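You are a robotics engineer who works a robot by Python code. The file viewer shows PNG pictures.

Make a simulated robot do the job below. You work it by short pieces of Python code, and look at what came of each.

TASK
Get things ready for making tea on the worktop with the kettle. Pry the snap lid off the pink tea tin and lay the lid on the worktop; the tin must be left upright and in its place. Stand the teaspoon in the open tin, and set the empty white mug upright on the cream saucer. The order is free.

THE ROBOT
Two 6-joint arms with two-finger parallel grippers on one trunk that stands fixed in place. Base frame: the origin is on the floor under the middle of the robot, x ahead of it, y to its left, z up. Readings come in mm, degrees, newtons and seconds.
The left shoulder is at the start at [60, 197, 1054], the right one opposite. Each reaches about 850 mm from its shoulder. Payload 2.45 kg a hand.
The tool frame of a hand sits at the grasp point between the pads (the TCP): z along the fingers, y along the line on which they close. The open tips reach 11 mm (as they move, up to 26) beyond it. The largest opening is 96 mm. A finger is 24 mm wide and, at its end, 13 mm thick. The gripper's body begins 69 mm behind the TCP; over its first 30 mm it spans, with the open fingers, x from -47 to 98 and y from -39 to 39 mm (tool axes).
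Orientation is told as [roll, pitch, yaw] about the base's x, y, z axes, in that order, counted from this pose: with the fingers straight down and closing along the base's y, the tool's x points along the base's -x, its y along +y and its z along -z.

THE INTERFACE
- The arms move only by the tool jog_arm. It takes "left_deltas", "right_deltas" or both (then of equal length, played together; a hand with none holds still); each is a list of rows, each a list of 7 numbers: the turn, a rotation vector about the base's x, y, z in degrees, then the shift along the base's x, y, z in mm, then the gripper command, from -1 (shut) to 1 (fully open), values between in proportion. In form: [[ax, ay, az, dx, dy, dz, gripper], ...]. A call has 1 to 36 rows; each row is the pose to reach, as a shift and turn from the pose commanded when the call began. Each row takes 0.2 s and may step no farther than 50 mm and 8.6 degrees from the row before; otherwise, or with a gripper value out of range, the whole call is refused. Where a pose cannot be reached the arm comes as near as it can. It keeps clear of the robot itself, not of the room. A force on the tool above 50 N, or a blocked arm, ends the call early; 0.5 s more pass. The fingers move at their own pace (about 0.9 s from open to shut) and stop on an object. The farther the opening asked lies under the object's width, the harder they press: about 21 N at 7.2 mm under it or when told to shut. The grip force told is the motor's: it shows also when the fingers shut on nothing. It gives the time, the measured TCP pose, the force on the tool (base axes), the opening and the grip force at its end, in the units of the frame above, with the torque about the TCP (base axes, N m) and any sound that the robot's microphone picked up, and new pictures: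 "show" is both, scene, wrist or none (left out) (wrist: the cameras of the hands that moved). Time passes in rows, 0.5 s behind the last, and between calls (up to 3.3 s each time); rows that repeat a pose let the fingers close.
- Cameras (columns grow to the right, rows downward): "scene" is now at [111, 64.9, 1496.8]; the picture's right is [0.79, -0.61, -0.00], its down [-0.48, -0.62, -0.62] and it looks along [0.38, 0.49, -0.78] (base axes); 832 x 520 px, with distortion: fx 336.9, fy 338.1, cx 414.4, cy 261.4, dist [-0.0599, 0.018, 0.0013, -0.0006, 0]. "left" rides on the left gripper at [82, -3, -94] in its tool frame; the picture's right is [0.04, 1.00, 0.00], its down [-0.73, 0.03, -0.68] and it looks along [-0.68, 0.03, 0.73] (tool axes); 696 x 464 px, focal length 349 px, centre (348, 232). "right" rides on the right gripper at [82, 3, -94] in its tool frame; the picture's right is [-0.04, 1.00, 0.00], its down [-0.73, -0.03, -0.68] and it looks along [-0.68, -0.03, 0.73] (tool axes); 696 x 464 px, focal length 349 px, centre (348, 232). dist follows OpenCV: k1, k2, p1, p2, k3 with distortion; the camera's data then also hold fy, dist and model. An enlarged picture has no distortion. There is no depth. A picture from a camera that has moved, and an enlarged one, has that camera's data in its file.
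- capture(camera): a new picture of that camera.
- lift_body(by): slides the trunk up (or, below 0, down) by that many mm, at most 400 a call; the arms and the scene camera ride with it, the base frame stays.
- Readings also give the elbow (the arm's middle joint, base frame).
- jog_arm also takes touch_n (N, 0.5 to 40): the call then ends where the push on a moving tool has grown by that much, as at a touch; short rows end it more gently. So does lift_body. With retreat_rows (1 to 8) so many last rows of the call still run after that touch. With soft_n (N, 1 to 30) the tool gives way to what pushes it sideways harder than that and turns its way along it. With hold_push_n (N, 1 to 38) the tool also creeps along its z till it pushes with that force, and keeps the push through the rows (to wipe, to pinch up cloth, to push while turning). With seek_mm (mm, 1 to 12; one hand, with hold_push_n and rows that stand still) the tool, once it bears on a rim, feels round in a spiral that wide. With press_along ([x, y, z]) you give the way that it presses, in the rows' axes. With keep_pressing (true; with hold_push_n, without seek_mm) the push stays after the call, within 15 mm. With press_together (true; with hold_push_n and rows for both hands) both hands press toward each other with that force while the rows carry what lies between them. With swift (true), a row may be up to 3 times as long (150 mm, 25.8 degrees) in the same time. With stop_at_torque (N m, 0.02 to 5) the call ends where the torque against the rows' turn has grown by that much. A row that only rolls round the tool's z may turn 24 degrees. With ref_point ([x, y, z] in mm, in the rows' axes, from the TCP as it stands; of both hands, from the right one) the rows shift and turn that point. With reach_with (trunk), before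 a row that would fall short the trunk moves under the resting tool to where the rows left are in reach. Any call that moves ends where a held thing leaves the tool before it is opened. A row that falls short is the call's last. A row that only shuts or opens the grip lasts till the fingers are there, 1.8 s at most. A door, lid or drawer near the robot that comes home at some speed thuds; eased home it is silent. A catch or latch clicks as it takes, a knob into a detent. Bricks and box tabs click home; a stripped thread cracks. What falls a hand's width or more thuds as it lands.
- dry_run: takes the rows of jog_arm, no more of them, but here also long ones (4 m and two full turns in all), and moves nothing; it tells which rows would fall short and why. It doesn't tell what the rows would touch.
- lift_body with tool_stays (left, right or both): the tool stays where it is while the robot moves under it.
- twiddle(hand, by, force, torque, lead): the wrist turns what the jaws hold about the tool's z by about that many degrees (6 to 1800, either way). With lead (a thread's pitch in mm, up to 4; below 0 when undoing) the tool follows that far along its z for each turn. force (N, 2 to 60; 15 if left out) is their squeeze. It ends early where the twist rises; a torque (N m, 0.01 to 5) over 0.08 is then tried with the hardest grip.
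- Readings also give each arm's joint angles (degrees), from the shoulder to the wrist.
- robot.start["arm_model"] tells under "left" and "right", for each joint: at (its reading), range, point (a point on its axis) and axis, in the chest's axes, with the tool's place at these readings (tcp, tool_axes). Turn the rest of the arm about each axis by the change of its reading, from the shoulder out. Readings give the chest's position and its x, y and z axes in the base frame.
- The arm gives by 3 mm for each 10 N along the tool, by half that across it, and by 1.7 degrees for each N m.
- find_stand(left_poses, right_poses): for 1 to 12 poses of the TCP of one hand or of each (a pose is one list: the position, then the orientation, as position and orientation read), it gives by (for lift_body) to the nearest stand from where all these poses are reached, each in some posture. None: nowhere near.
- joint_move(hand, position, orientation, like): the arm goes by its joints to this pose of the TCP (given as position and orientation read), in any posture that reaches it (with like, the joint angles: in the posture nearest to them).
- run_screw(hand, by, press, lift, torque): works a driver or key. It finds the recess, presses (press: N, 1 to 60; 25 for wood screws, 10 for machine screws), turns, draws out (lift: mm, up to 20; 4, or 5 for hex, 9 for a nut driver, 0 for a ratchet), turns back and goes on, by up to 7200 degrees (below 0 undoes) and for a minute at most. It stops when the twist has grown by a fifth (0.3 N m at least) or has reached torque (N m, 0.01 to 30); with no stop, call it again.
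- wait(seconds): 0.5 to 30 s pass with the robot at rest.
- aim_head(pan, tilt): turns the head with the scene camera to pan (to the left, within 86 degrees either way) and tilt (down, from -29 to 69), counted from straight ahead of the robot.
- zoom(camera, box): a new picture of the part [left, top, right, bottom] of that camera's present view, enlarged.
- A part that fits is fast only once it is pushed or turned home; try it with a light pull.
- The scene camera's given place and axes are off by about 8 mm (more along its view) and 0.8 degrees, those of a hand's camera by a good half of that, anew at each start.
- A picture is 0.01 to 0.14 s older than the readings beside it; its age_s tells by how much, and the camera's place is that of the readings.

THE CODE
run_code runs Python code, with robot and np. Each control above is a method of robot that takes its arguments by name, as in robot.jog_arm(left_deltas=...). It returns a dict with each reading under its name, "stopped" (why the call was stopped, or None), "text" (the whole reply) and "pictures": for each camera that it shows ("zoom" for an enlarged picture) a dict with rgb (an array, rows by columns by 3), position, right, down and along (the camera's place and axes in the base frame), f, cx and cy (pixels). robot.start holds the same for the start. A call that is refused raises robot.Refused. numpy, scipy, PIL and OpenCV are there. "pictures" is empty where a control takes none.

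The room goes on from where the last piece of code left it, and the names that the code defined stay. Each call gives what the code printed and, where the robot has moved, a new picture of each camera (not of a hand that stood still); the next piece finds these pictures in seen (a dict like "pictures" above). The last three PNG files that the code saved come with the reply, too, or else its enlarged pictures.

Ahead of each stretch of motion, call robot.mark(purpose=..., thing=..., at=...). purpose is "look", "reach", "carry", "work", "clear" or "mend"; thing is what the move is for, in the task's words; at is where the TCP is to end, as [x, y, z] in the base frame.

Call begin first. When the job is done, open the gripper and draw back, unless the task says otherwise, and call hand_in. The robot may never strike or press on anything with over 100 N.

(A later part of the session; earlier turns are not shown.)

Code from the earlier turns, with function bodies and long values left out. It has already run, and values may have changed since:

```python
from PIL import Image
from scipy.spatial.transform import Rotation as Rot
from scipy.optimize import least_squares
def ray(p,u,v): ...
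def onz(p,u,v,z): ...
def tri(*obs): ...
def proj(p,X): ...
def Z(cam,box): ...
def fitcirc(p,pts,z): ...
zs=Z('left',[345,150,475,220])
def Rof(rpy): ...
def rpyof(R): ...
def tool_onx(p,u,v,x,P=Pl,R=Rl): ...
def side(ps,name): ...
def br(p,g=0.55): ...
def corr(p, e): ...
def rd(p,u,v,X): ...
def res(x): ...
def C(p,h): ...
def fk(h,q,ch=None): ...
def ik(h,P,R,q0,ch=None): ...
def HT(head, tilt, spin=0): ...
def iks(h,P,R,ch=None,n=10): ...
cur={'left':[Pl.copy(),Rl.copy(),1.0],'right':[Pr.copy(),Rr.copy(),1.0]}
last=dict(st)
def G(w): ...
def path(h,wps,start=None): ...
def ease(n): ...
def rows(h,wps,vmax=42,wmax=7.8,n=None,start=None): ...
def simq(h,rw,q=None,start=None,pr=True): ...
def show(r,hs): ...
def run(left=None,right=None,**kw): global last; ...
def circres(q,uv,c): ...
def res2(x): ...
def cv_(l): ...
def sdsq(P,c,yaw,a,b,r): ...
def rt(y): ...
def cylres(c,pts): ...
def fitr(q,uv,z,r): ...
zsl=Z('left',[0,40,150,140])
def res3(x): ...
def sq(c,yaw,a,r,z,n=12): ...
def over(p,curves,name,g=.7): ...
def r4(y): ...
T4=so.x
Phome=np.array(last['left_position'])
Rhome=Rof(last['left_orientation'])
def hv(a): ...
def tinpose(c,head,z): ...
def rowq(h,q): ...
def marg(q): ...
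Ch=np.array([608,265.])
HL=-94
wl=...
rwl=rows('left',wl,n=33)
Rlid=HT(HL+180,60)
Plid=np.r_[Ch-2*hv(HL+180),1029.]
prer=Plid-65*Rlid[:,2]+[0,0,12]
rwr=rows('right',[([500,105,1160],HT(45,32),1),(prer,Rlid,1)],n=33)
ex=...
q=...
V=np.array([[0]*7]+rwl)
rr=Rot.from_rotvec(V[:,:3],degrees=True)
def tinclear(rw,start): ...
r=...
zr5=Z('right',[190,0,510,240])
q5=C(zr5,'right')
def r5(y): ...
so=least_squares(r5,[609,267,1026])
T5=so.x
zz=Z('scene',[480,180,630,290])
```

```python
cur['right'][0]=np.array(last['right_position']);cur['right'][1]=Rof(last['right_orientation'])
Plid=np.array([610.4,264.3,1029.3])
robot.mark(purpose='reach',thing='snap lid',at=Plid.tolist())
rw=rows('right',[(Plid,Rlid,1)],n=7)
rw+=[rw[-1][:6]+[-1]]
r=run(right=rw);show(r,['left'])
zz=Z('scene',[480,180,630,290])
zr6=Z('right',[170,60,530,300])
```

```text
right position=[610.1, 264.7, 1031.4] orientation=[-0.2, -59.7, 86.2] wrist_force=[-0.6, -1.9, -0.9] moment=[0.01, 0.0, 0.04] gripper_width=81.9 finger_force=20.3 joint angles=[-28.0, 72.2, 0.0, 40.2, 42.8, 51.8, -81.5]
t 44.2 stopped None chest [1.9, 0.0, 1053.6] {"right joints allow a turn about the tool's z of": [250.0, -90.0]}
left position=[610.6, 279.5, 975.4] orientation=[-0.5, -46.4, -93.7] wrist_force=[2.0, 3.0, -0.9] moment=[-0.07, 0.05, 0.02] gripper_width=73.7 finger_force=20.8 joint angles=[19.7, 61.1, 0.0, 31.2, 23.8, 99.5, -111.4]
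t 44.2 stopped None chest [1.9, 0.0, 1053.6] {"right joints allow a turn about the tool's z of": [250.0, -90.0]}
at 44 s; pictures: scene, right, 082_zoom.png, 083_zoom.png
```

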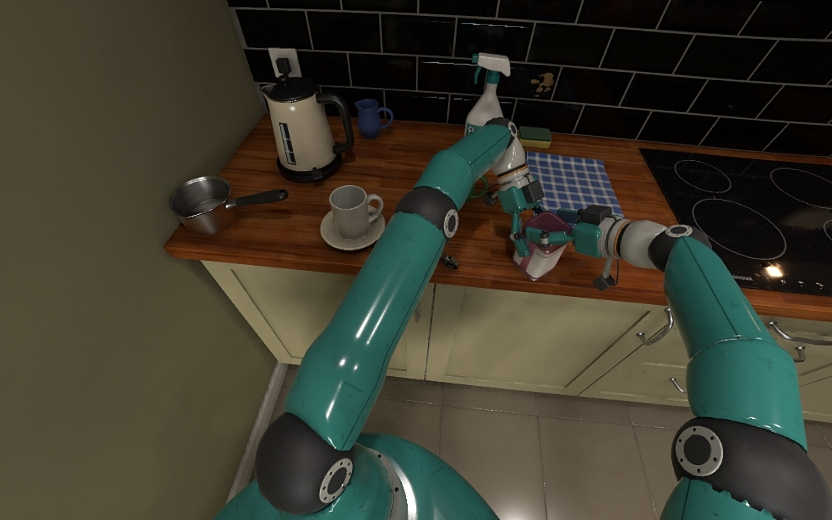

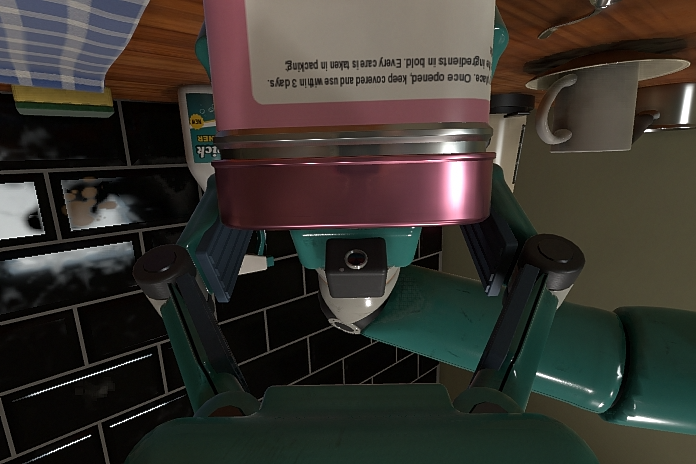

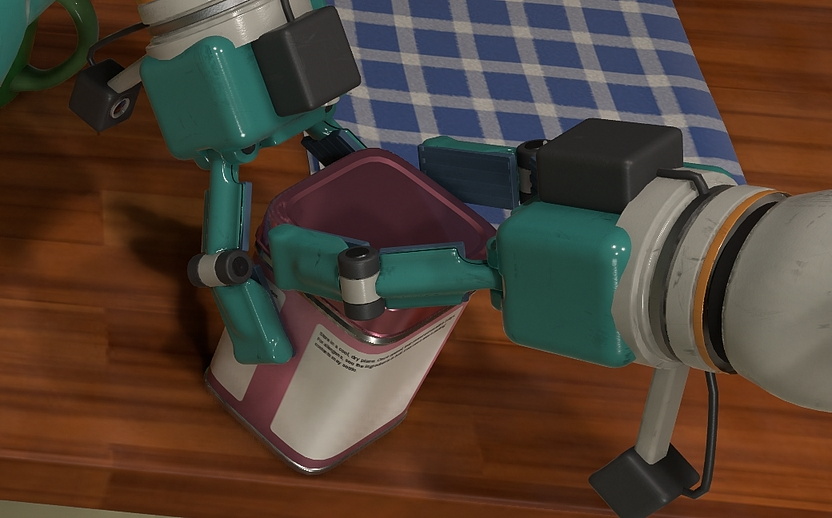

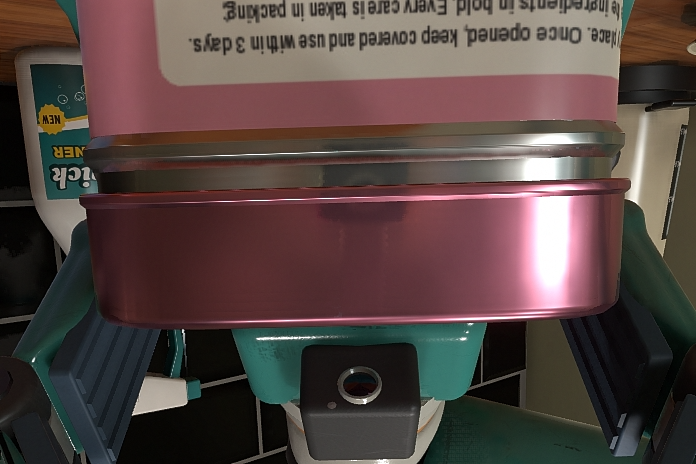

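```python
PR=np.array(last['right_position']);RR=Rof(last['right_orientation']);PL=np.array(last['left_position']);RL=Rof(last['left_orientation'])
def padq(P,R,w,adv): return [np.array([P+R@np.array([a,s*w/2,b+adv]) for a,b in [(11.7,10.4),(-11.7,10.4),(-11.7,-31.8),(11.7,-31.8)]]) for s in (-1,1)]
cs=padq(PR,RR,81.9,6)+padq(PL,RL,73.7,8.5)+[sq(T5[:2],86,37.4,10.5,T5[2]),sq(T5[:2],86,38,11,T5[2]-17.6)]
over(C(zr6,'right'),cs,'a.png')
za=Z('left',[170,240,320,420]);zb_=Z('left',[410,240,560,420])
side([br(za,.45),br(zb_,.45)],'b.png')
zc=Z('scene',[505,200,585,260])
Image.fromarray(br(zc,.6)['rgb']).save('c.png')
```

```text
at 44 s; pictures: a.png, b.png, c.png
```

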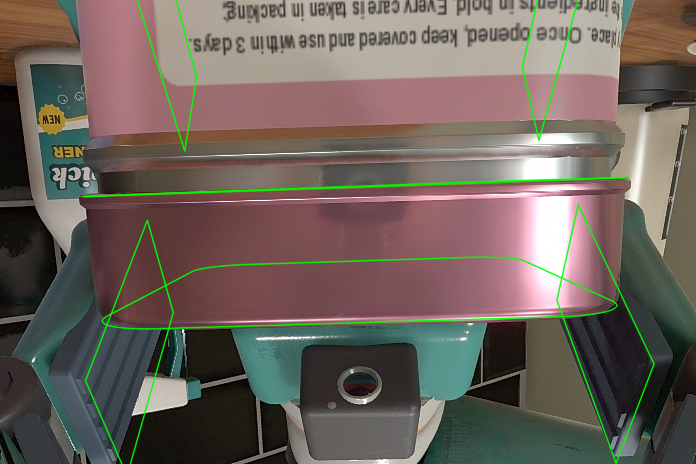

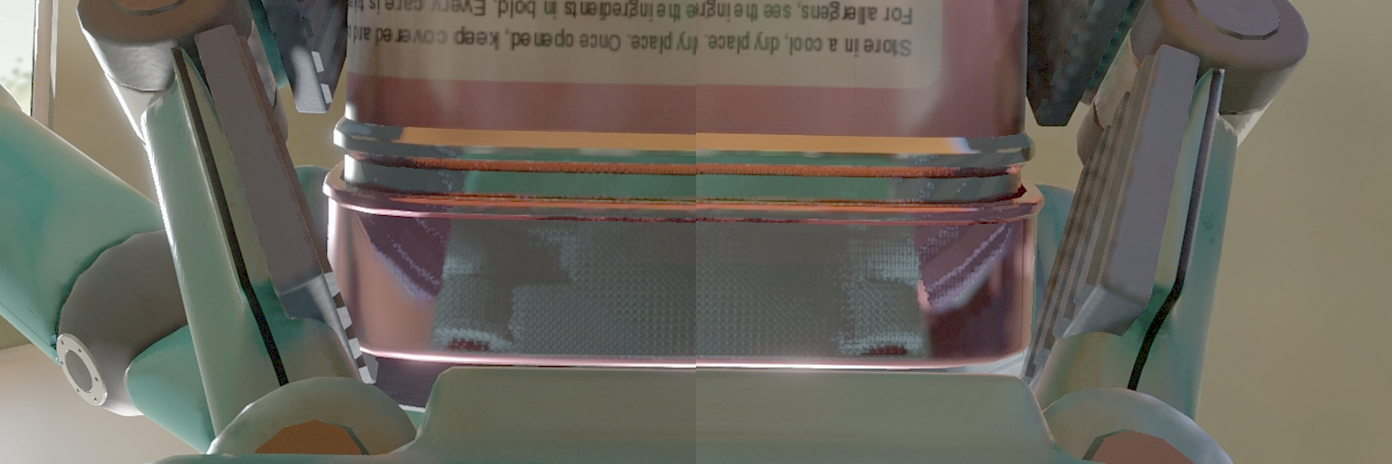

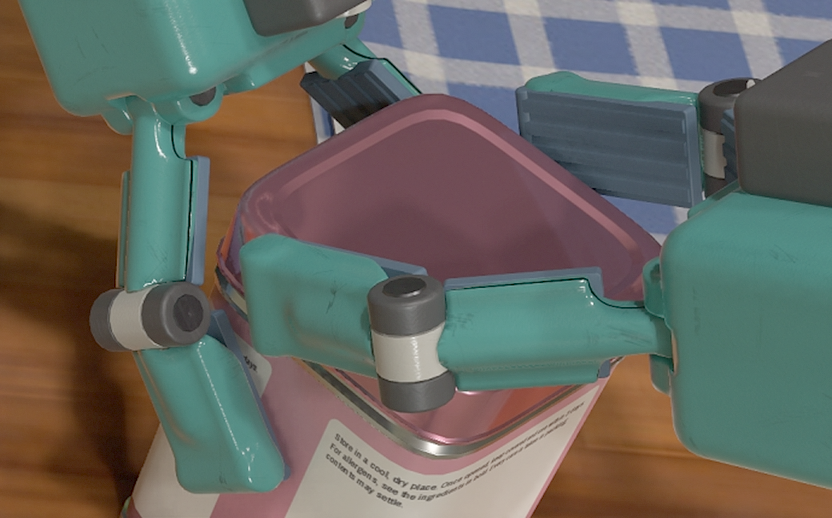

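```python
cur['right'][0]=PR.copy();cur['right'][1]=RR.copy()
PR0=PR.copy();RR0=RR.copy();PL0=PL.copy();RL0=RL.copy()
ax=np.r_[hv(86),0];piv=np.r_[np.array([610.5,267.8])-38*hv(-4),1020]
def prypose(a,dz=0,back=0):
    Q=Rot.from_rotvec(-a*ax,degrees=True).as_matrix()
    return piv+Q@(PR0-piv)+[0,0,dz]-back*ax,Q@RR0,-1
def torow(h,P,R,g): return list(Rot.from_matrix(R@cur[h][1].T).as_rotvec(degrees=True))+list(P-cur[h][0])+[g]
robot.mark(purpose='work',thing='snap lid',at=prypose(6,20)[0].tolist())
r=run(right=[torow('right',*prypose(a,a*.25)) for a in (1,2,3,4,5,6)],touch_n=30);show(r,['left'])
zr6=Z('right',[170,60,530,300]);zc=Z('scene',[480,180,630,290])
```

```text
right position=[609.1, 264.3, 1035.0] orientation=[-11.9, -59.3, 96.2] wrist_force=[1.3, 0.1, 1.0] moment=[-0.02, 0.0, 0.04] gripper_width=81.9 finger_force=20.7 joint angles=[-28.8, 68.4, 0.0, 48.1, 45.0, 45.2, -89.5]
t 45.8 stopped None chest [1.7, -0.1, 1053.6] {"right joints allow a turn about the tool's z of": [260.0, -80.0], 'heard': 'pop'}
left position=[610.8, 278.7, 975.7] orientation=[-0.2, -46.3, -94.0] wrist_force=[-0.6, 0.9, -1.6] moment=[-0.02, -0.09, -0.01] gripper_width=73.7 finger_force=21.2 joint angles=[19.6, 60.9, 0.0, 31.7, 23.7, 99.1, -111.8]
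t 45.8 stopped None chest [1.7, -0.1, 1053.6] {"right joints allow a turn about the tool's z of": [260.0, -80.0], 'heard': 'pop'}
at 46 s; pictures: scene, right, 089_zoom.png, 090_zoom.png
```

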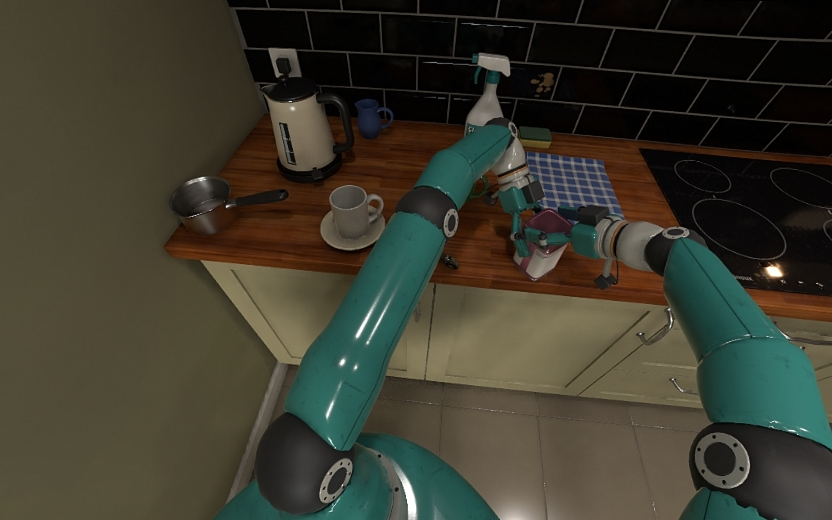

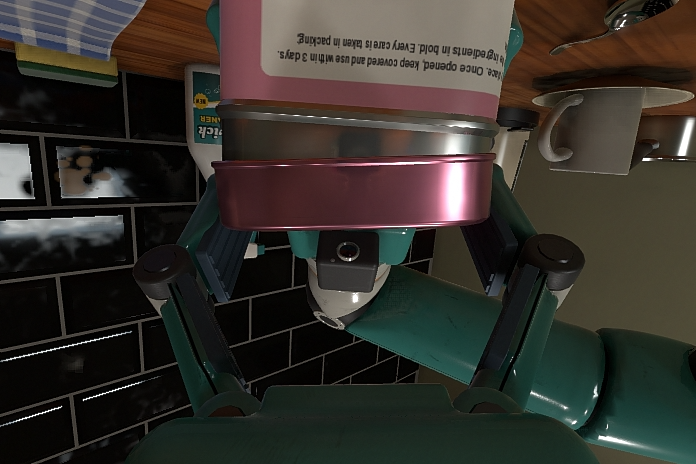

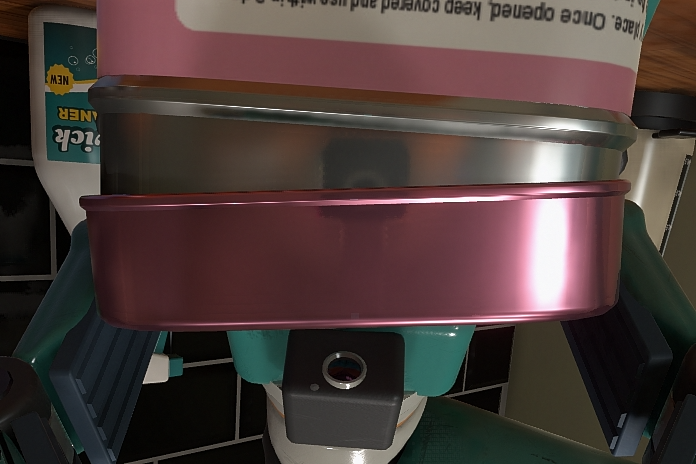

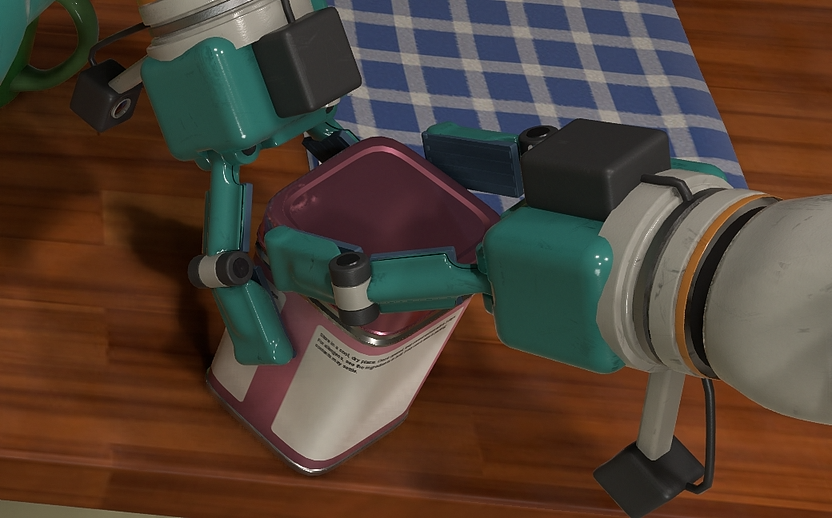

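```python
r=run(right=[torow('right',*prypose(a,dz,b)) for a,dz,b in [(5,5,0),(4,9,0),(3,13,0),(2,17,0),(1,20.5,.5)]],touch_n=12);show(r,['left'])
zr6=Z('right',[170,20,530,260]);zc=Z('scene',[480,180,630,290])
```

```text
right position=[609.0, 263.7, 1050.7] orientation=[-2.3, -60.0, 87.9] wrist_force=[-0.3, 0.4, 0.4] moment=[0.02, -0.05, 0.01] gripper_width=81.9 finger_force=21.1 joint angles=[-28.6, 70.5, 0.0, 40.3, 42.0, 51.8, -80.5]
t 47.3 stopped None chest [1.7, -0.1, 1053.6] {"right joints allow a turn about the tool's z of": [250.0, -90.0]}
left position=[610.8, 278.6, 975.8] orientation=[-0.3, -46.3, -93.9] wrist_force=[-0.6, 0.2, -1.2] moment=[-0.03, -0.01, -0.01] gripper_width=73.7 finger_force=20.9 joint angles=[19.6, 60.9, 0.0, 31.6, 23.7, 99.1, -111.6]
t 47.3 stopped None chest [1.7, -0.1, 1053.6] {"right joints allow a turn about the tool's z of": [250.0, -90.0]}
at 47 s; pictures: scene, right, 093_zoom.png, 094_zoom.png
```

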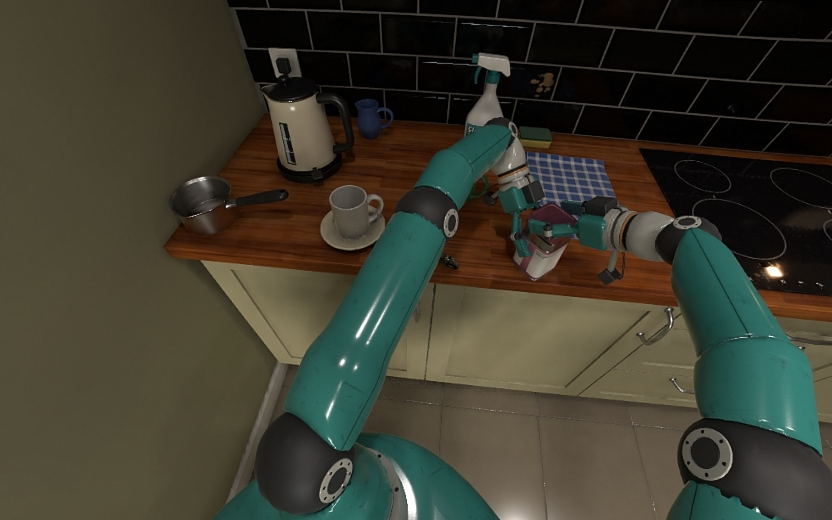

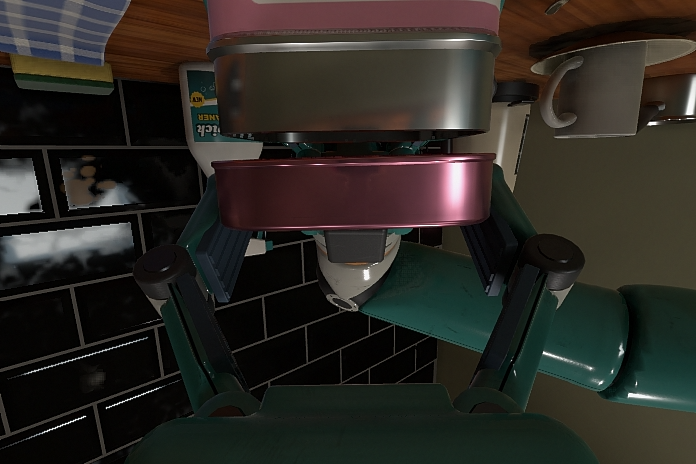

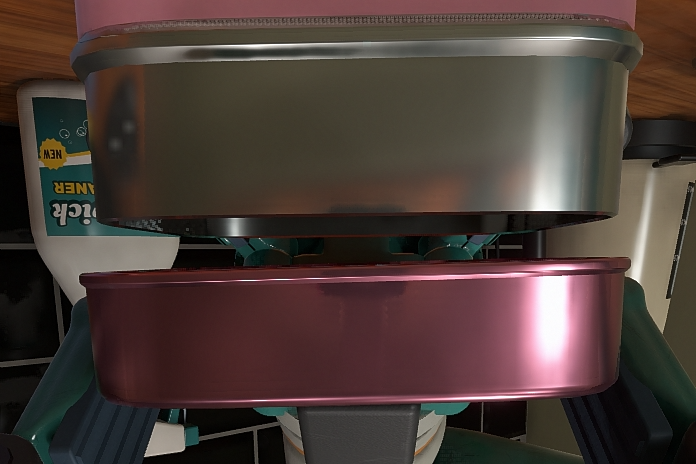

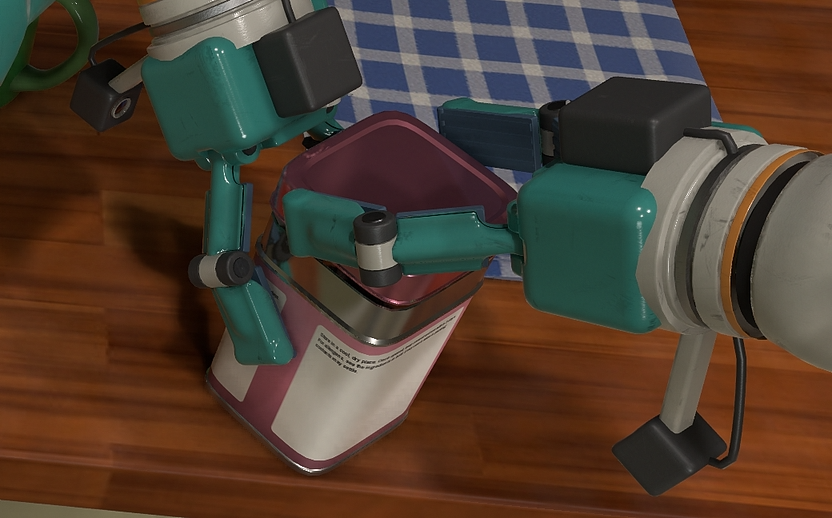

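```python
cur['right'][0]=np.array(last['right_position']);cur['right'][1]=Rof(last['right_orientation'])
P0=cur['right'][0].copy()
Rlay=HT(45,59.8);Play=np.array([738,166,932.])
robot.mark(purpose='carry',thing='snap lid',at=Play.tolist())
rw=rows('right',[(P0+[4,-30,14],HT(84,59.8),-1),([700,170,1040],HT(55,59.8),-1),(Play+[-2,0,45],Rlay,-1),(Play+[0,0,9],Rlay,-1)],vmax=30)
print(len(rw));q=np.array(last['right_joint angles'])
for a in rw:
    q=simq('right',[a],q,pr=False);print((P0+a[3:6]).round(0),q.round(0),round(marg(q),1))
t=robot.dry_run(right_deltas=rw+[rw[-1][:5]+[rw[-1][5]-14,-1]])['text'];print(t)
if t.startswith('every'):
    r=run(right=rw)
    if not r['stopped']: r=run(right=[[0,0,0,0,0,-2.2*i,-1] for i in range(1,8)],touch_n=3.5)
zc=Z('scene',[495,190,595,290]);zd=Z('scene',[540,200,720,330])
```

```text
15
[ 609.  261. 1052.] [-28.  70.   0.  42.  43.  51. -81.] 2.1
[ 610.  253. 1057.] [-28.  68.   0.  43.  43.  52. -81.] 3.1
[ 612.  240. 1064.] [-27.  66.   0.  46.  43.  51. -81.] 4.7
[ 617.  225. 1064.] [-26.  64.   0.  50.  44.  49. -82.] 6.7
[ 630.  209. 1062.] [-25.  61.   0.  55.  44.  44. -82.] 8.5
[ 649.  194. 1058.] [-24.  60.   0.  58.  45.  38. -81.] 9.8
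[ 670.  181. 1052.] [-24.  60.   0.  59.  44.  31. -78.] 10.4
[ 690.  173. 1045.] [-24.  61.   0.  59.  42.  26. -73.] 10.2
[ 706.  169. 1036.] [-24.  62.   0.  57.  39.  22. -68.] 9.6
[ 722.  167. 1014.] [-23.  65.   0.  56.  36.  17. -63.] 8.7
[734. 166. 988.] [-23.  69.   0.  54.  36.  14. -62.] 7.9
[737. 166. 967.] [-22.  71.   0.  53.  41.  12. -67.] 7.8
[738. 166. 952.] [-22.  73.   0.  53.  46.  12. -73.] 7.9
[738. 166. 944.] [-22.  73.   0.  53.  49.  11. -76.] 7.9
[738. 166. 941.] [-21.  74.   0.  53.  51.  11. -78.] 7.9
every row is in reach
right position=[738.4, 163.9, 940.9] orientation=[0.0, -59.9, 45.2] wrist_force=[0.0, -0.4, -0.8] moment=[-0.01, 0.01, -0.01] gripper_width=81.9 finger_force=20.7 joint angles=[-21.2, 73.4, 0.0, 52.6, 49.5, 11.8, -76.7]
t 50.7 stopped None chest [1.7, -0.1, 1053.6] {"right joints allow a turn about the tool's z of": [250.0, -100.0]}
right position=[740.9, 164.1, 932.3] orientation=[-0.1, -59.9, 45.2] wrist_force=[0.4, -0.4, 0.2] moment=[-0.03, -0.01, -0.01] gripper_width=81.9 finger_force=20.9 joint angles=[-21.2, 74.5, 0.0, 52.0, 51.9, 11.5, -79.2]
t 52.6 stopped stopped in row 7 (right hand): the force on the tool changed by as much as was asked; the commanded pose now lies on the row's line, as far along as the tool got chest [1.7, -0.1, 1053.6] {"right joints allow a turn about the tool's z of": [250.0, -90.0], 'stopped in row 7 (right hand)': "the force on the tool changed by as much as was asked; the commanded pose now lies on the row's line, as far along as the tool got"}
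at 53 s; pictures: scene, right, 099_zoom.png, 100_zoom.png
```

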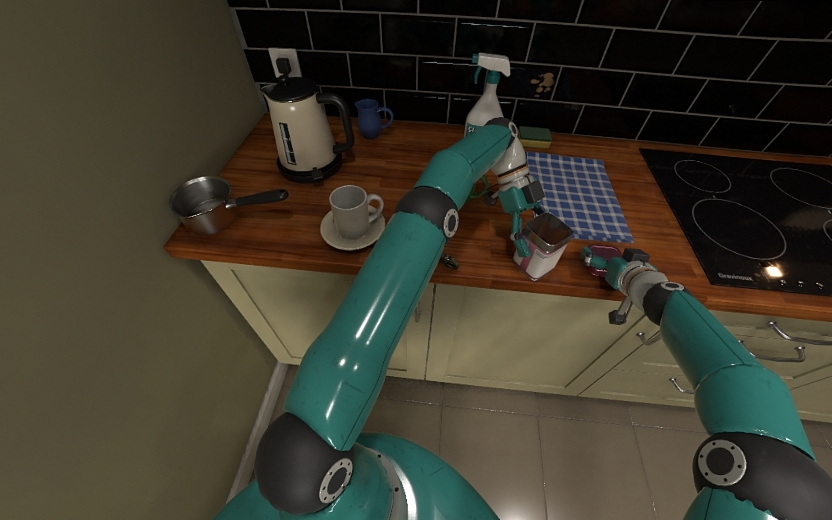

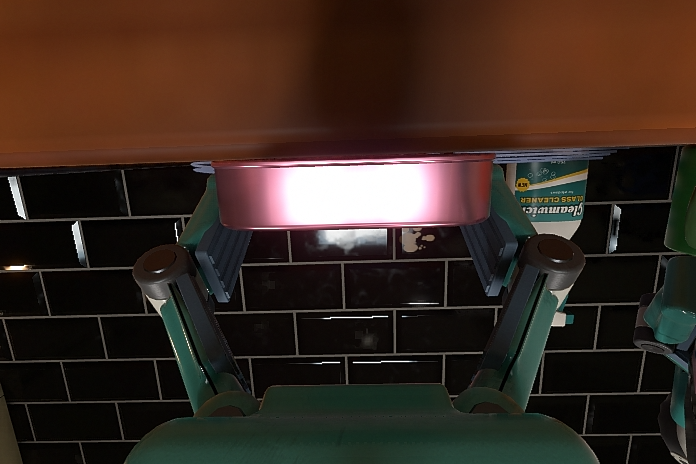

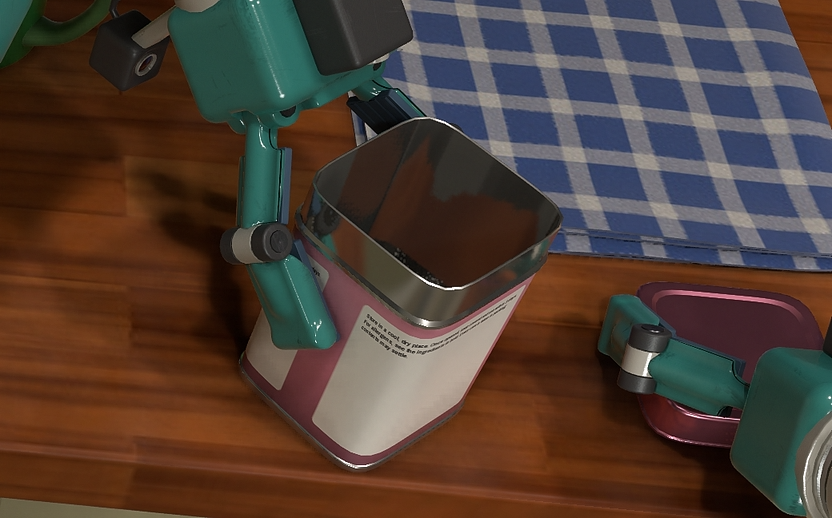

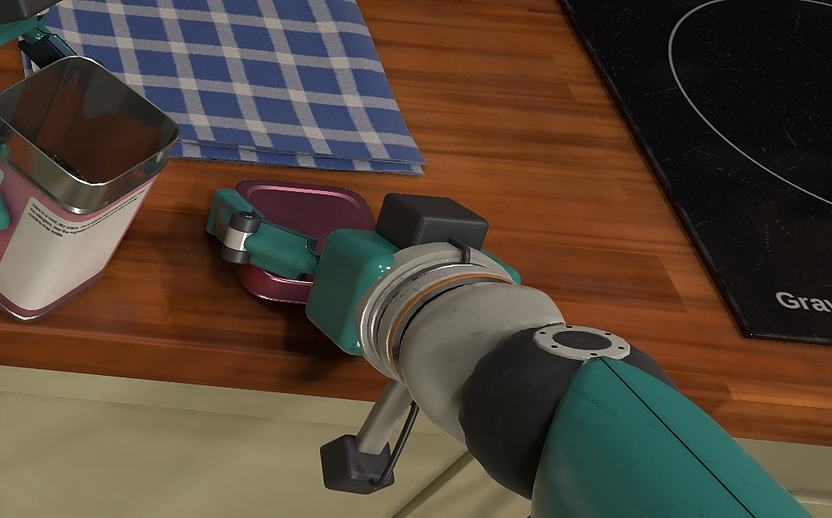

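```python
qc=C(zc,'scene')
cor=onz(qc,420,120,1024.5);o,d=ray(qc,386,240);t=((cor-o)[:2]@d[:2])/(d[:2]@d[:2]);print('corner',cor,'tea',o+t*d)
for h in ('left','right'): cur[h][0]=np.array(last[h+'_position']);cur[h][1]=Rof(last[h+'_orientation'])
robot.mark(purpose='clear',thing='snap lid',at=[640,30,1060])
r=run(right=[[0,0,0,0,0,0,1]])
PLn=cur['left'][0].copy()
wl=[tinpose([606,273],HL+2,998),tinpose([540,400],-55,1030),tinpose([520,545],2,1048),tinpose([556,627],50,1046),(Phome+[-2,-1,42],Rhome,-1),(Phome+[0,0,8],Rhome,-1)]
rwl=rows('left',wl,n=35)
PRn=cur['right'][0].copy()
rwr=rows('right',[(PRn+[-16,-16,40],Rlay,1),([650,40,1050],HT(40,50),1)],n=10);rwr+=[rwr[-1]]*25
V=np.array([[0]*7]+rwl);rr=Rot.from_rotvec(V[:,:3],degrees=True);print(np.degrees((rr[1:]*rr[:-1].inv()).magnitude()).max(),np.linalg.norm(np.diff(V[:,3:6],axis=0),axis=1).max(),tinclear(rwl,cur['left']),V[1:,6].max())
t=robot.dry_run(left_deltas=rwl,right_deltas=rwr)['text'];print(t)
if t.startswith('every') and V[1:,6].max()<-.99:
    robot.mark(purpose='carry',thing='pink tea tin',at=Phome.tolist())
    r=run(left=rwl,right=rwr)
    if not r['stopped']:
        d=Phome-np.array(r['left_position']);print(d)
        r=run(left=[[0,0,0,d[0],d[1],-2.2*i,-1] for i in range(1,8)],touch_n=3.5)
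```

```text
corner [ 640.12  293.26 1024.5 ] tea [642.58 287.21 959.  ]
right position=[738.3, 165.2, 931.3] orientation=[0.0, -59.9, 45.2] wrist_force=[-0.4, 0.1, 0.0] moment=[-0.01, 0.03, 0.06] gripper_width=95.5 finger_force=0.1 joint angles=[-21.1, 74.5, 0.0, 52.2, 52.5, 11.4, -79.8]
t 53.4 stopped None chest [1.8, -0.1, 1053.6] {'left_mean force': [-0.19, -0.32, -1.44], 'right_mean force': [0.16, -0.08, 0.59], "right joints allow a turn about the tool's z of": [250.0, -90.0]}
7.936525257643766 30.94316503550824 [29.6  49.92] -1.0
every row is in reach
left position=[592.2, 655.0, 982.9] orientation=[0.1, -46.2, 70.3] wrist_force=[0.2, 0.1, -3.2] moment=[-0.09, 0.01, 0.0] gripper_width=73.7 finger_force=21.1 joint angles=[28.4, 43.9, 0.0, 59.7, -68.8, 44.9, 77.5]
right position=[650.2, 41.3, 1050.9] orientation=[0.6, -49.6, 39.5] wrist_force=[0.0, 0.7, 0.0] moment=[0.01, 0.0, -0.01] gripper_width=95.5 finger_force=0.1 joint angles=[-20.3, 40.0, 0.0, 87.3, 6.1, 13.7, -31.8]
t 60.7 stopped None chest [1.8, 0.1, 1053.6] {"left joints allow a turn about the tool's z of": [250.0, -90.0], "right joints allow a turn about the tool's z of": [200.0, -140.0]}
[-1.  -0.9 -7.3]
left position=[590.0, 653.1, 976.2] orientation=[0.0, -46.3, 70.7] wrist_force=[-1.3, -0.2, -1.3] moment=[0.0, 0.01, 0.01] gripper_width=73.7 finger_force=20.4 joint angles=[28.6, 43.9, 0.0, 61.3, -70.4, 44.1, 79.7]
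t 62.5 stopped stopped in row 6 (left hand): the force on the tool changed by as much as was asked; the commanded pose now lies on the row's line, as far along as the tool got chest [1.5, 0.0, 1053.6] {"left joints allow a turn about the tool's z of": [250.0, -90.0], 'stopped in row 6 (left hand)': "the force on the tool changed by as much as was asked; the commanded pose now lies on the row's line, as far along as the tool got"}
at 62 s; pictures: scene, right, left
```

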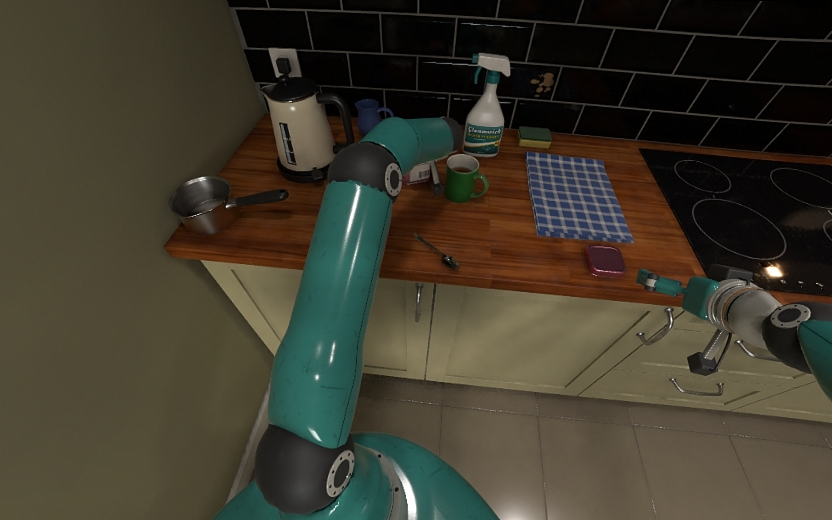

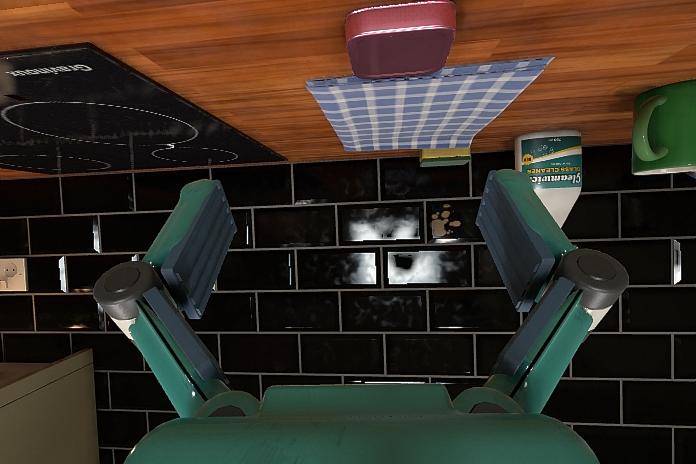

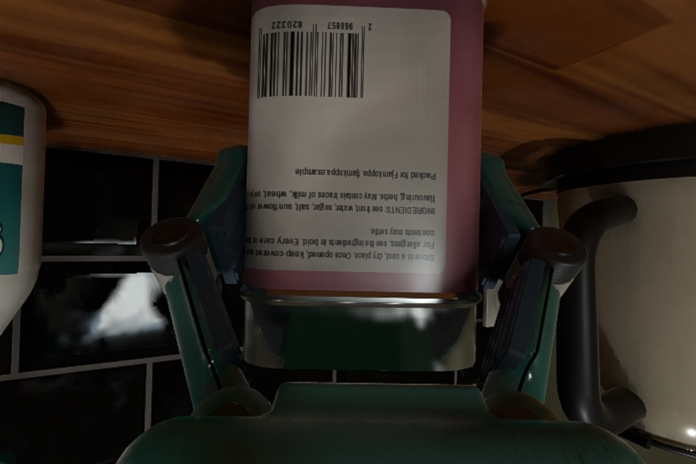

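```python
zs4=Z('scene',[400,220,475,280])
for h in ('left','right'): cur[h][0]=np.array(last[h+'_position']);cur[h][1]=Rof(last[h+'_orientation'])
TC=T4[:2]+(cur['left'][0]-Phome)[:2];print(TC)
Rsp=HT(92.8,-4);Psp=np.array([461.2,481.5,935.])
s1=[cur['left'][0],cur['left'][1],1]
rwB=rows('left',[([582,630,1022],Rhome,1),([555,575,1050],HT(75,34),1),(Psp+[8,10,85],HT(91,0),G(36)),(Psp+[0,0,32],Rsp,G(36))],start=s1,vmax=30,wmax=7)
q=simq('left',rwB,start=s1);print([round(a[6],2) for a in rwB]);print(robot.dry_run(left_deltas=rwB)['text'])
s2=[Psp,Rsp,-1]
for hh in (25.5,60):
    Pi=np.r_[TC+15*hv(25.5),1165]
    rwC=rows('left',[(Psp+[0,0,70],Rsp,-1),([500,540,1130],HT((hh+80)/2-10,30),-1),(Pi,HT(hh,72),-1)],start=s2)
    print(hh);q2=simq('left',rwC,q,start=s2);print(ik('left',Pi-[0,0,115],HT(hh,72),q2))
```

```text
[594.52 664.32]
[590. 652. 979.] [ 29.  44.   0.  61. -70.  44.  80.] 0.0
[589. 650. 986.] [ 28.  43.   0.  62. -70.  45.  79.] 0.0
[588. 645. 998.] [ 27.  42.   0.  63. -69.  46.  79.] 0.0
[ 585.  638. 1013.] [ 26.  39.   0.  64. -69.  47.  79.] 0.0
[ 580.  625. 1026.] [ 25.  37.   0.  67. -69.  48.  79.] 0.0
[ 572.  607. 1039.] [ 23.  35.   0.  68. -64.  52.  76.] 0.0
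[ 562.  587. 1048.] [ 22.  33.   0.  67. -56.  57.  72.] 0.0
[ 551.  570. 1050.] [ 21.  32.   0.  67. -51.  60.  71.] 0.0
[ 538.  554. 1049.] [ 21.  30.   0.  67. -45.  64.  70.] 0.0
[ 523.  539. 1046.] [ 22.  29.   0.  68. -39.  67.  69.] 0.0
[ 507.  525. 1042.] [ 23.  28.   0.  69. -33.  69.  69.] 0.0
[ 492.  512. 1036.] [ 24.  26.   0.  71. -27.  71.  68.] 0.0
[ 479.  501. 1030.] [ 26.  26.   0.  72. -23.  72.  68.] 0.0
[ 471.  493. 1022.] [ 27.  25.   0.  74. -19.  72.  68.] 0.0
[ 466.  488. 1010.] [ 28.  25.   0.  76. -17.  70.  68.] 0.0
[463. 484. 993.] [ 29.  25.   0.  79. -16.  68.  68.] 0.0
[462. 483. 979.] [ 30.  26.   0.  80. -16.  66.  68.] 0.0
[461. 482. 970.] [ 30.  26.   0.  81. -15.  64.  68.] 0.0
[461. 482. 967.] [ 31.  27.   0.  82. -15.  64.  68.] 0.0
[1.0, 1.0, 1.0, 1.0, 1.0, 1.0, 1.0, 0.99, 0.86, 0.64, 0.36, 0.09, -0.13, -0.25, -0.25, -0.25, -0.25, -0.25, -0.25]
every row is in reach
25.5
[461. 482. 937.] [ 32.  29.   0.  84. -16.  60.  68.] 0.0
[461. 482. 941.] [ 32.  28.   0.  84. -16.  60.  68.] 0.0
[461. 482. 949.] [ 31.  28.   0.  83. -16.  61.  68.] 0.0
[461. 482. 960.] [ 31.  27.   0.  82. -15.  63.  68.] 0.0
[461. 482. 974.] [ 30.  26.   0.  81. -15.  65.  68.] 0.0
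[461. 482. 990.] [ 30.  25.   0.  80. -15.  68.  68.] 0.0
[ 461.  482. 1005.] [ 29.  25.   0.  78. -15.  70.  68.] 0.0
[ 462.  482. 1021.] [ 28.  24.   0.  76. -15.  72.  67.] 0.0
[ 463.  484. 1036.] [ 28.  23.   0.  75. -16.  74.  64.] 0.0
[ 465.  488. 1051.] [ 26.  22.   0.  74. -18.  74.  61.] 0.0
[ 468.  493. 1065.] [ 25.  21.   0.  73. -20.  74.  56.] 0.0
[ 472.  498. 1078.] [ 24.  20.   0.  74. -22.  73.  51.] 0.0
[ 476.  505. 1090.] [ 24.  18.   0.  74. -25.  70.  46.] 0.0
[ 481.  512. 1101.] [ 23.  17.   0.  75. -27.  67.  40.] 0.0
[ 486.  519. 1110.] [ 23.  15.   0.  77. -29.  63.  35.] 0.0
[ 491.  527. 1119.] [ 23.  14.   0.  78. -30.  59.  31.] 0.0
[ 497.  535. 1127.] [ 24.  13.   0.  80. -31.  54.  27.] 0.0
[ 503.  544. 1133.] [ 24.  12.   0.  81. -32.  50.  26.] 0.0
[ 511.  554. 1138.] [ 25.  11.   0.  82. -33.  45.  24.] 0.0
[ 520.  566. 1144.] [ 27.  12.   0.  82. -32.  39.  21.] 0.0
[ 531.  580. 1149.] [ 29.  12.   0.  82. -31.  33.  18.] 0.0
[ 544.  595. 1154.] [ 31.  13.   0.  81. -28.  27.  13.] 0.0
[ 557.  611. 1158.] [ 33.  15.   0.  80. -22.  21.   6.] 0.0
[ 570.  626. 1161.] [ 35.  17.   0.  78. -12.  15.  -5.] 0.0
[ 581.  639. 1163.] [ 36.  19.   0.  76.   4.  12. -22.] 0.0
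[ 591.  650. 1164.] [ 38.  21.   0.  74.  25.  10. -44.] 0.0
[ 598.  659. 1164.] [ 39.  23.   0.  72.  45.  10. -64.] 0.0
[ 604.  666. 1165.] [ 39.  25.   0.  70.  58.  10. -78.] 0.0
[ 607.  669. 1165.] [ 40.  26.   0.  69.  65.  11. -85.] 0.0
[ 608.  671. 1165.] [ 40.  26.   0.  69.  67.  11. -87.] 0.0
(array([  43.3 ,   33.19,    0.  ,   77.71,  131.25,   17.92, -152.99]), 7.845638504918443e-13)
60
[461. 482. 937.] [ 32.  29.   0.  84. -16.  60.  68.] 0.0
[461. 482. 942.] [ 31.  28.   0.  83. -16.  60.  68.] 0.0
[461. 482. 952.] [ 31.  28.   0.  83. -15.  62.  68.] 0.0
[461. 482. 965.] [ 31.  27.   0.  82. -15.  64.  68.] 0.0
[461. 482. 980.] [ 30.  26.   0.  80. -15.  66.  68.] 0.0
[461. 482. 998.] [ 29.  25.   0.  79. -15.  69.  68.] 0.0
[ 461.  482. 1016.] [ 29.  24.   0.  77. -15.  72.  67.] 0.0
[ 463.  485. 1035.] [ 28.  23.   0.  75. -16.  74.  66.] 0.0
[ 466.  489. 1053.] [ 26.  22.   0.  74. -19.  74.  63.] 0.0
[ 470.  496. 1070.] [ 25.  21.   0.  73. -22.  74.  59.] 0.0
[ 475.  503. 1086.] [ 23.  20.   0.  73. -26.  73.  55.] 0.0
[ 481.  512. 1100.] [ 22.  18.   0.  74. -30.  70.  52.] 0.0
[ 487.  522. 1113.] [ 21.  17.   0.  75. -34.  66.  50.] 0.0
[ 494.  532. 1123.] [ 20.  16.   0.  77. -38.  63.  49.] 0.0
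[ 501.  541. 1131.] [ 20.  15.   0.  78. -43.  59.  50.] 0.0
[ 509.  553. 1138.] [ 20.  15.   0.  79. -47.  56.  53.] 0.0
[ 520.  566. 1144.] [ 20.  16.   0.  79. -53.  52.  56.] 0.0
[ 532.  581. 1150.] [ 21.  17.   0.  78. -58.  49.  60.] 0.0
[ 546.  597. 1155.] [ 21.  18.   0.  77. -65.  45.  65.] 0.0
[ 561.  615. 1159.] [ 22.  21.   0.  76. -73.  42.  71.] 0.0
[ 574.  631. 1162.] [ 23.  23.   0.  74. -80.  40.  76.] 0.0
[ 586.  645. 1164.] [ 24.  26.   0.  72. -87.  38.  82.] 0.0
[ 596.  656. 1165.] [ 25.  28.   0.  70. -92.  37.  86.] 0.0
[ 603.  664. 1165.] [ 25.  29.   0.  68. -96.  37.  89.] 0.0
[ 607.  669. 1165.] [ 26.  31.   0.  67. -99.  37.  91.] 0.0
[ 608.  671. 1165.] [ 26.  31.   0.  66. -99.  36.  92.] 0.0
(array([  29.55,   37.92,    0.  ,   75.68, -122.02,   38.76,  119.13]), 1.4614480202490155e-13)
at 62 s; pictures: scene, 107_zoom.png
```

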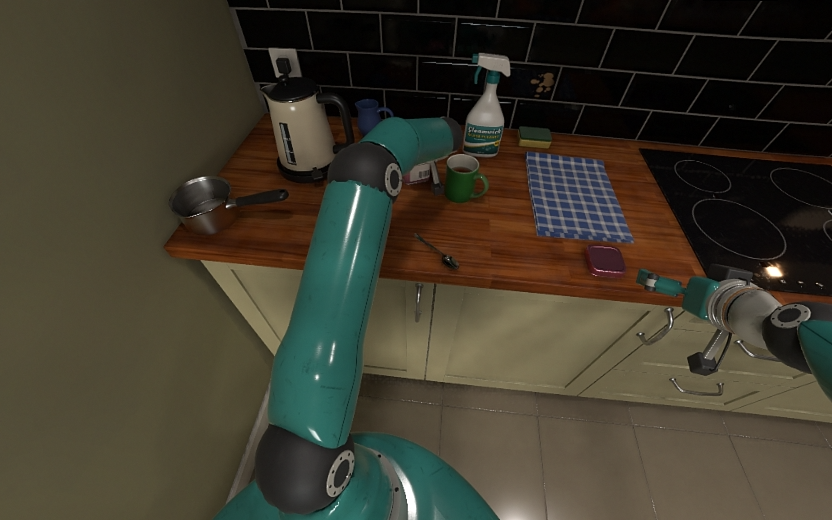

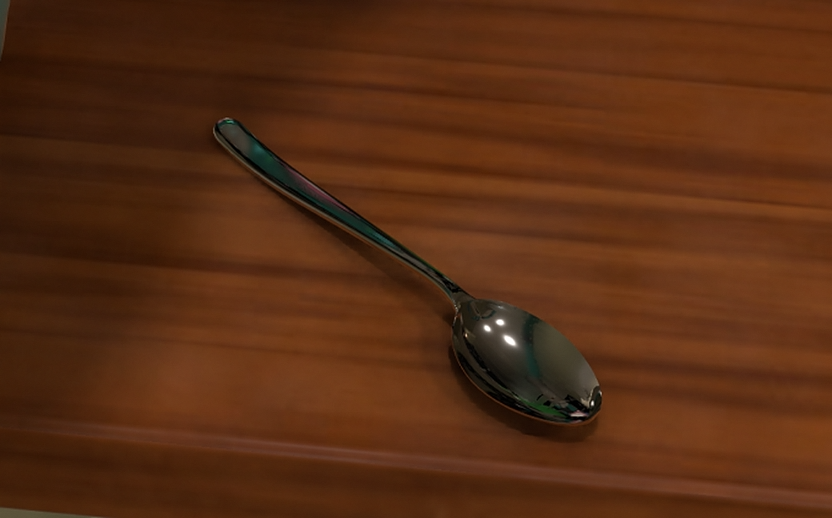

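```python
robot.mark(purpose='clear',thing='pink tea tin',at=cur['left'][0].tolist())
r=run(left=[[0,0,0,0,0,-.5,1]])
robot.mark(purpose='reach',thing='teaspoon',at=Psp.tolist())
rwB=rows('left',[([582,630,1024],Rhome,1),([553,575,1050],HT(75,34),1),(Psp+[8,10,80],HT(91,0),G(36)),(Psp+[0,0,25],Rsp,G(36))],vmax=30,wmax=7)
r=run(left=rwB)
zl7=Z('left',[250,0,490,200]);zc=Z('scene',[380,110,480,290])
```

```text
left position=[589.6, 653.2, 975.8] orientation=[-0.1, -46.4, 70.5] wrist_force=[-1.2, -0.6, -0.3] moment=[0.0, 0.02, -0.01] gripper_width=96.0 finger_force=0.0 joint angles=[28.7, 43.9, 0.0, 61.4, -70.5, 44.1, 79.8]
t 63.2 stopped None chest [1.5, -0.2, 1053.6] {"left joints allow a turn about the tool's z of": [250.0, -90.0]}
left position=[461.7, 480.9, 958.4] orientation=[0.1, 4.0, 93.0] wrist_force=[0.3, 0.5, 0.5] moment=[0.01, 0.04, -0.01] gripper_width=36.4 finger_force=0.1 joint angles=[30.8, 27.2, 0.0, 81.9, -15.3, 63.3, 68.1]
t 67.3 stopped None chest [0.7, 0.4, 1054.4] {"left joints allow a turn about the tool's z of": [240.0, -100.0]}
at 67 s; pictures: scene, left, 112_zoom.png, 113_zoom.png
```

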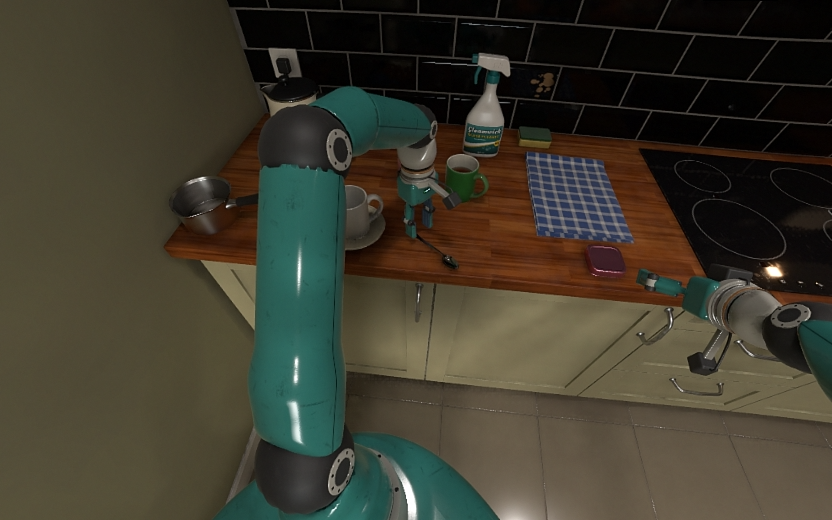

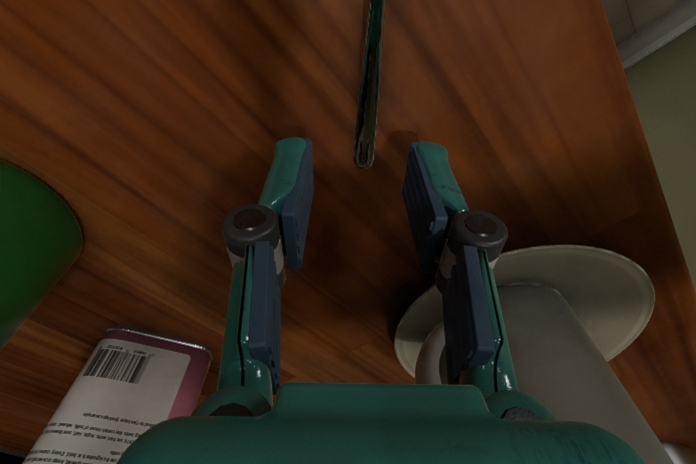

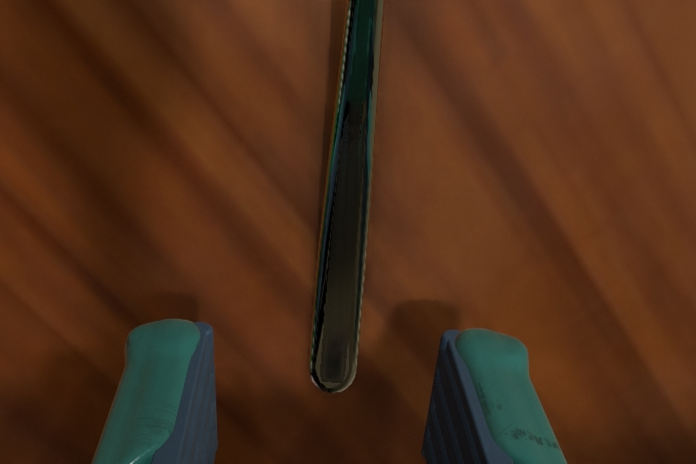

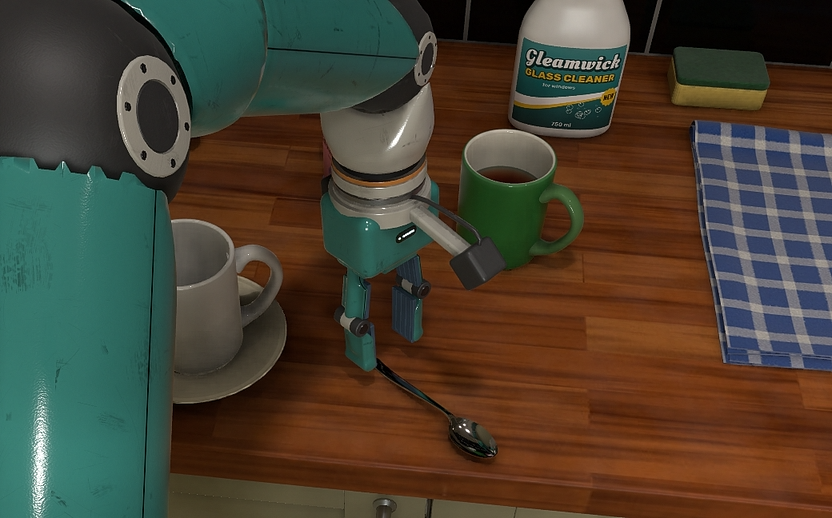

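```python
q7=C(zl7,'left')
e=onz(q7,332,393,913);m=onz(q7,364,5,914);print(e,m,np.degrees(np.arctan2(*(e-m)[1::-1])),np.linalg.norm(onz(q7,313,330,911)-onz(q7,362,330,911)))
print(tri((q7,332,393),(C(zsl,'left'),534,295),(C(zs,'left'),630,214)))
cur['left'][0]=np.array(last['left_position']);cur['left'][1]=Rof(last['left_orientation'])
u=(m-e)[:2];u/=np.linalg.norm(u)
tgt=e[:2]+u*(13.5-1.8);d=tgt-cur['left'][0][:2];print(tgt,d)
assert np.linalg.norm(d)<6
g=G(26)
rw=[[0,0,0,d[0]*f,d[1]*f,-z,g] for f,z in [(.3,5),(.6,10),(.9,15),(1,18.5),(1,21),(1,22.5),(1,24),(1,25.5),(1,27)]]
r=run(left=rw,touch_n=3)
```

```text
[458.61 491.22 913.  ] [461.04 427.21 914.  ] 92.16994971232059 9.248283799693734
(array([459.2, 493.6, 911.9]), [1.7, 1.5, 0.5])
[459.05 479.53] [-2.65 -1.37]
left position=[459.1, 480.6, 936.5] orientation=[0.0, 4.0, 92.9] wrist_force=[0.7, 0.6, 1.7] moment=[0.04, -0.02, -0.01] gripper_width=26.4 finger_force=0.6 joint angles=[31.6, 28.3, 0.0, 84.3, -15.7, 59.7, 68.3]
t 69.6 stopped stopped in row 9 (left hand): the force on the tool changed by as much as was asked; the commanded pose now lies on the row's line, as far along as the tool got chest [0.8, 0.4, 1054.4] {"left joints allow a turn about the tool's z of": [240.0, -100.0], 'stopped in row 9 (left hand)': "the force on the tool changed by as much as was asked; the commanded pose now lies on the row's line, as far along as the tool got"}
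at 70 s; pictures: scene, left
```

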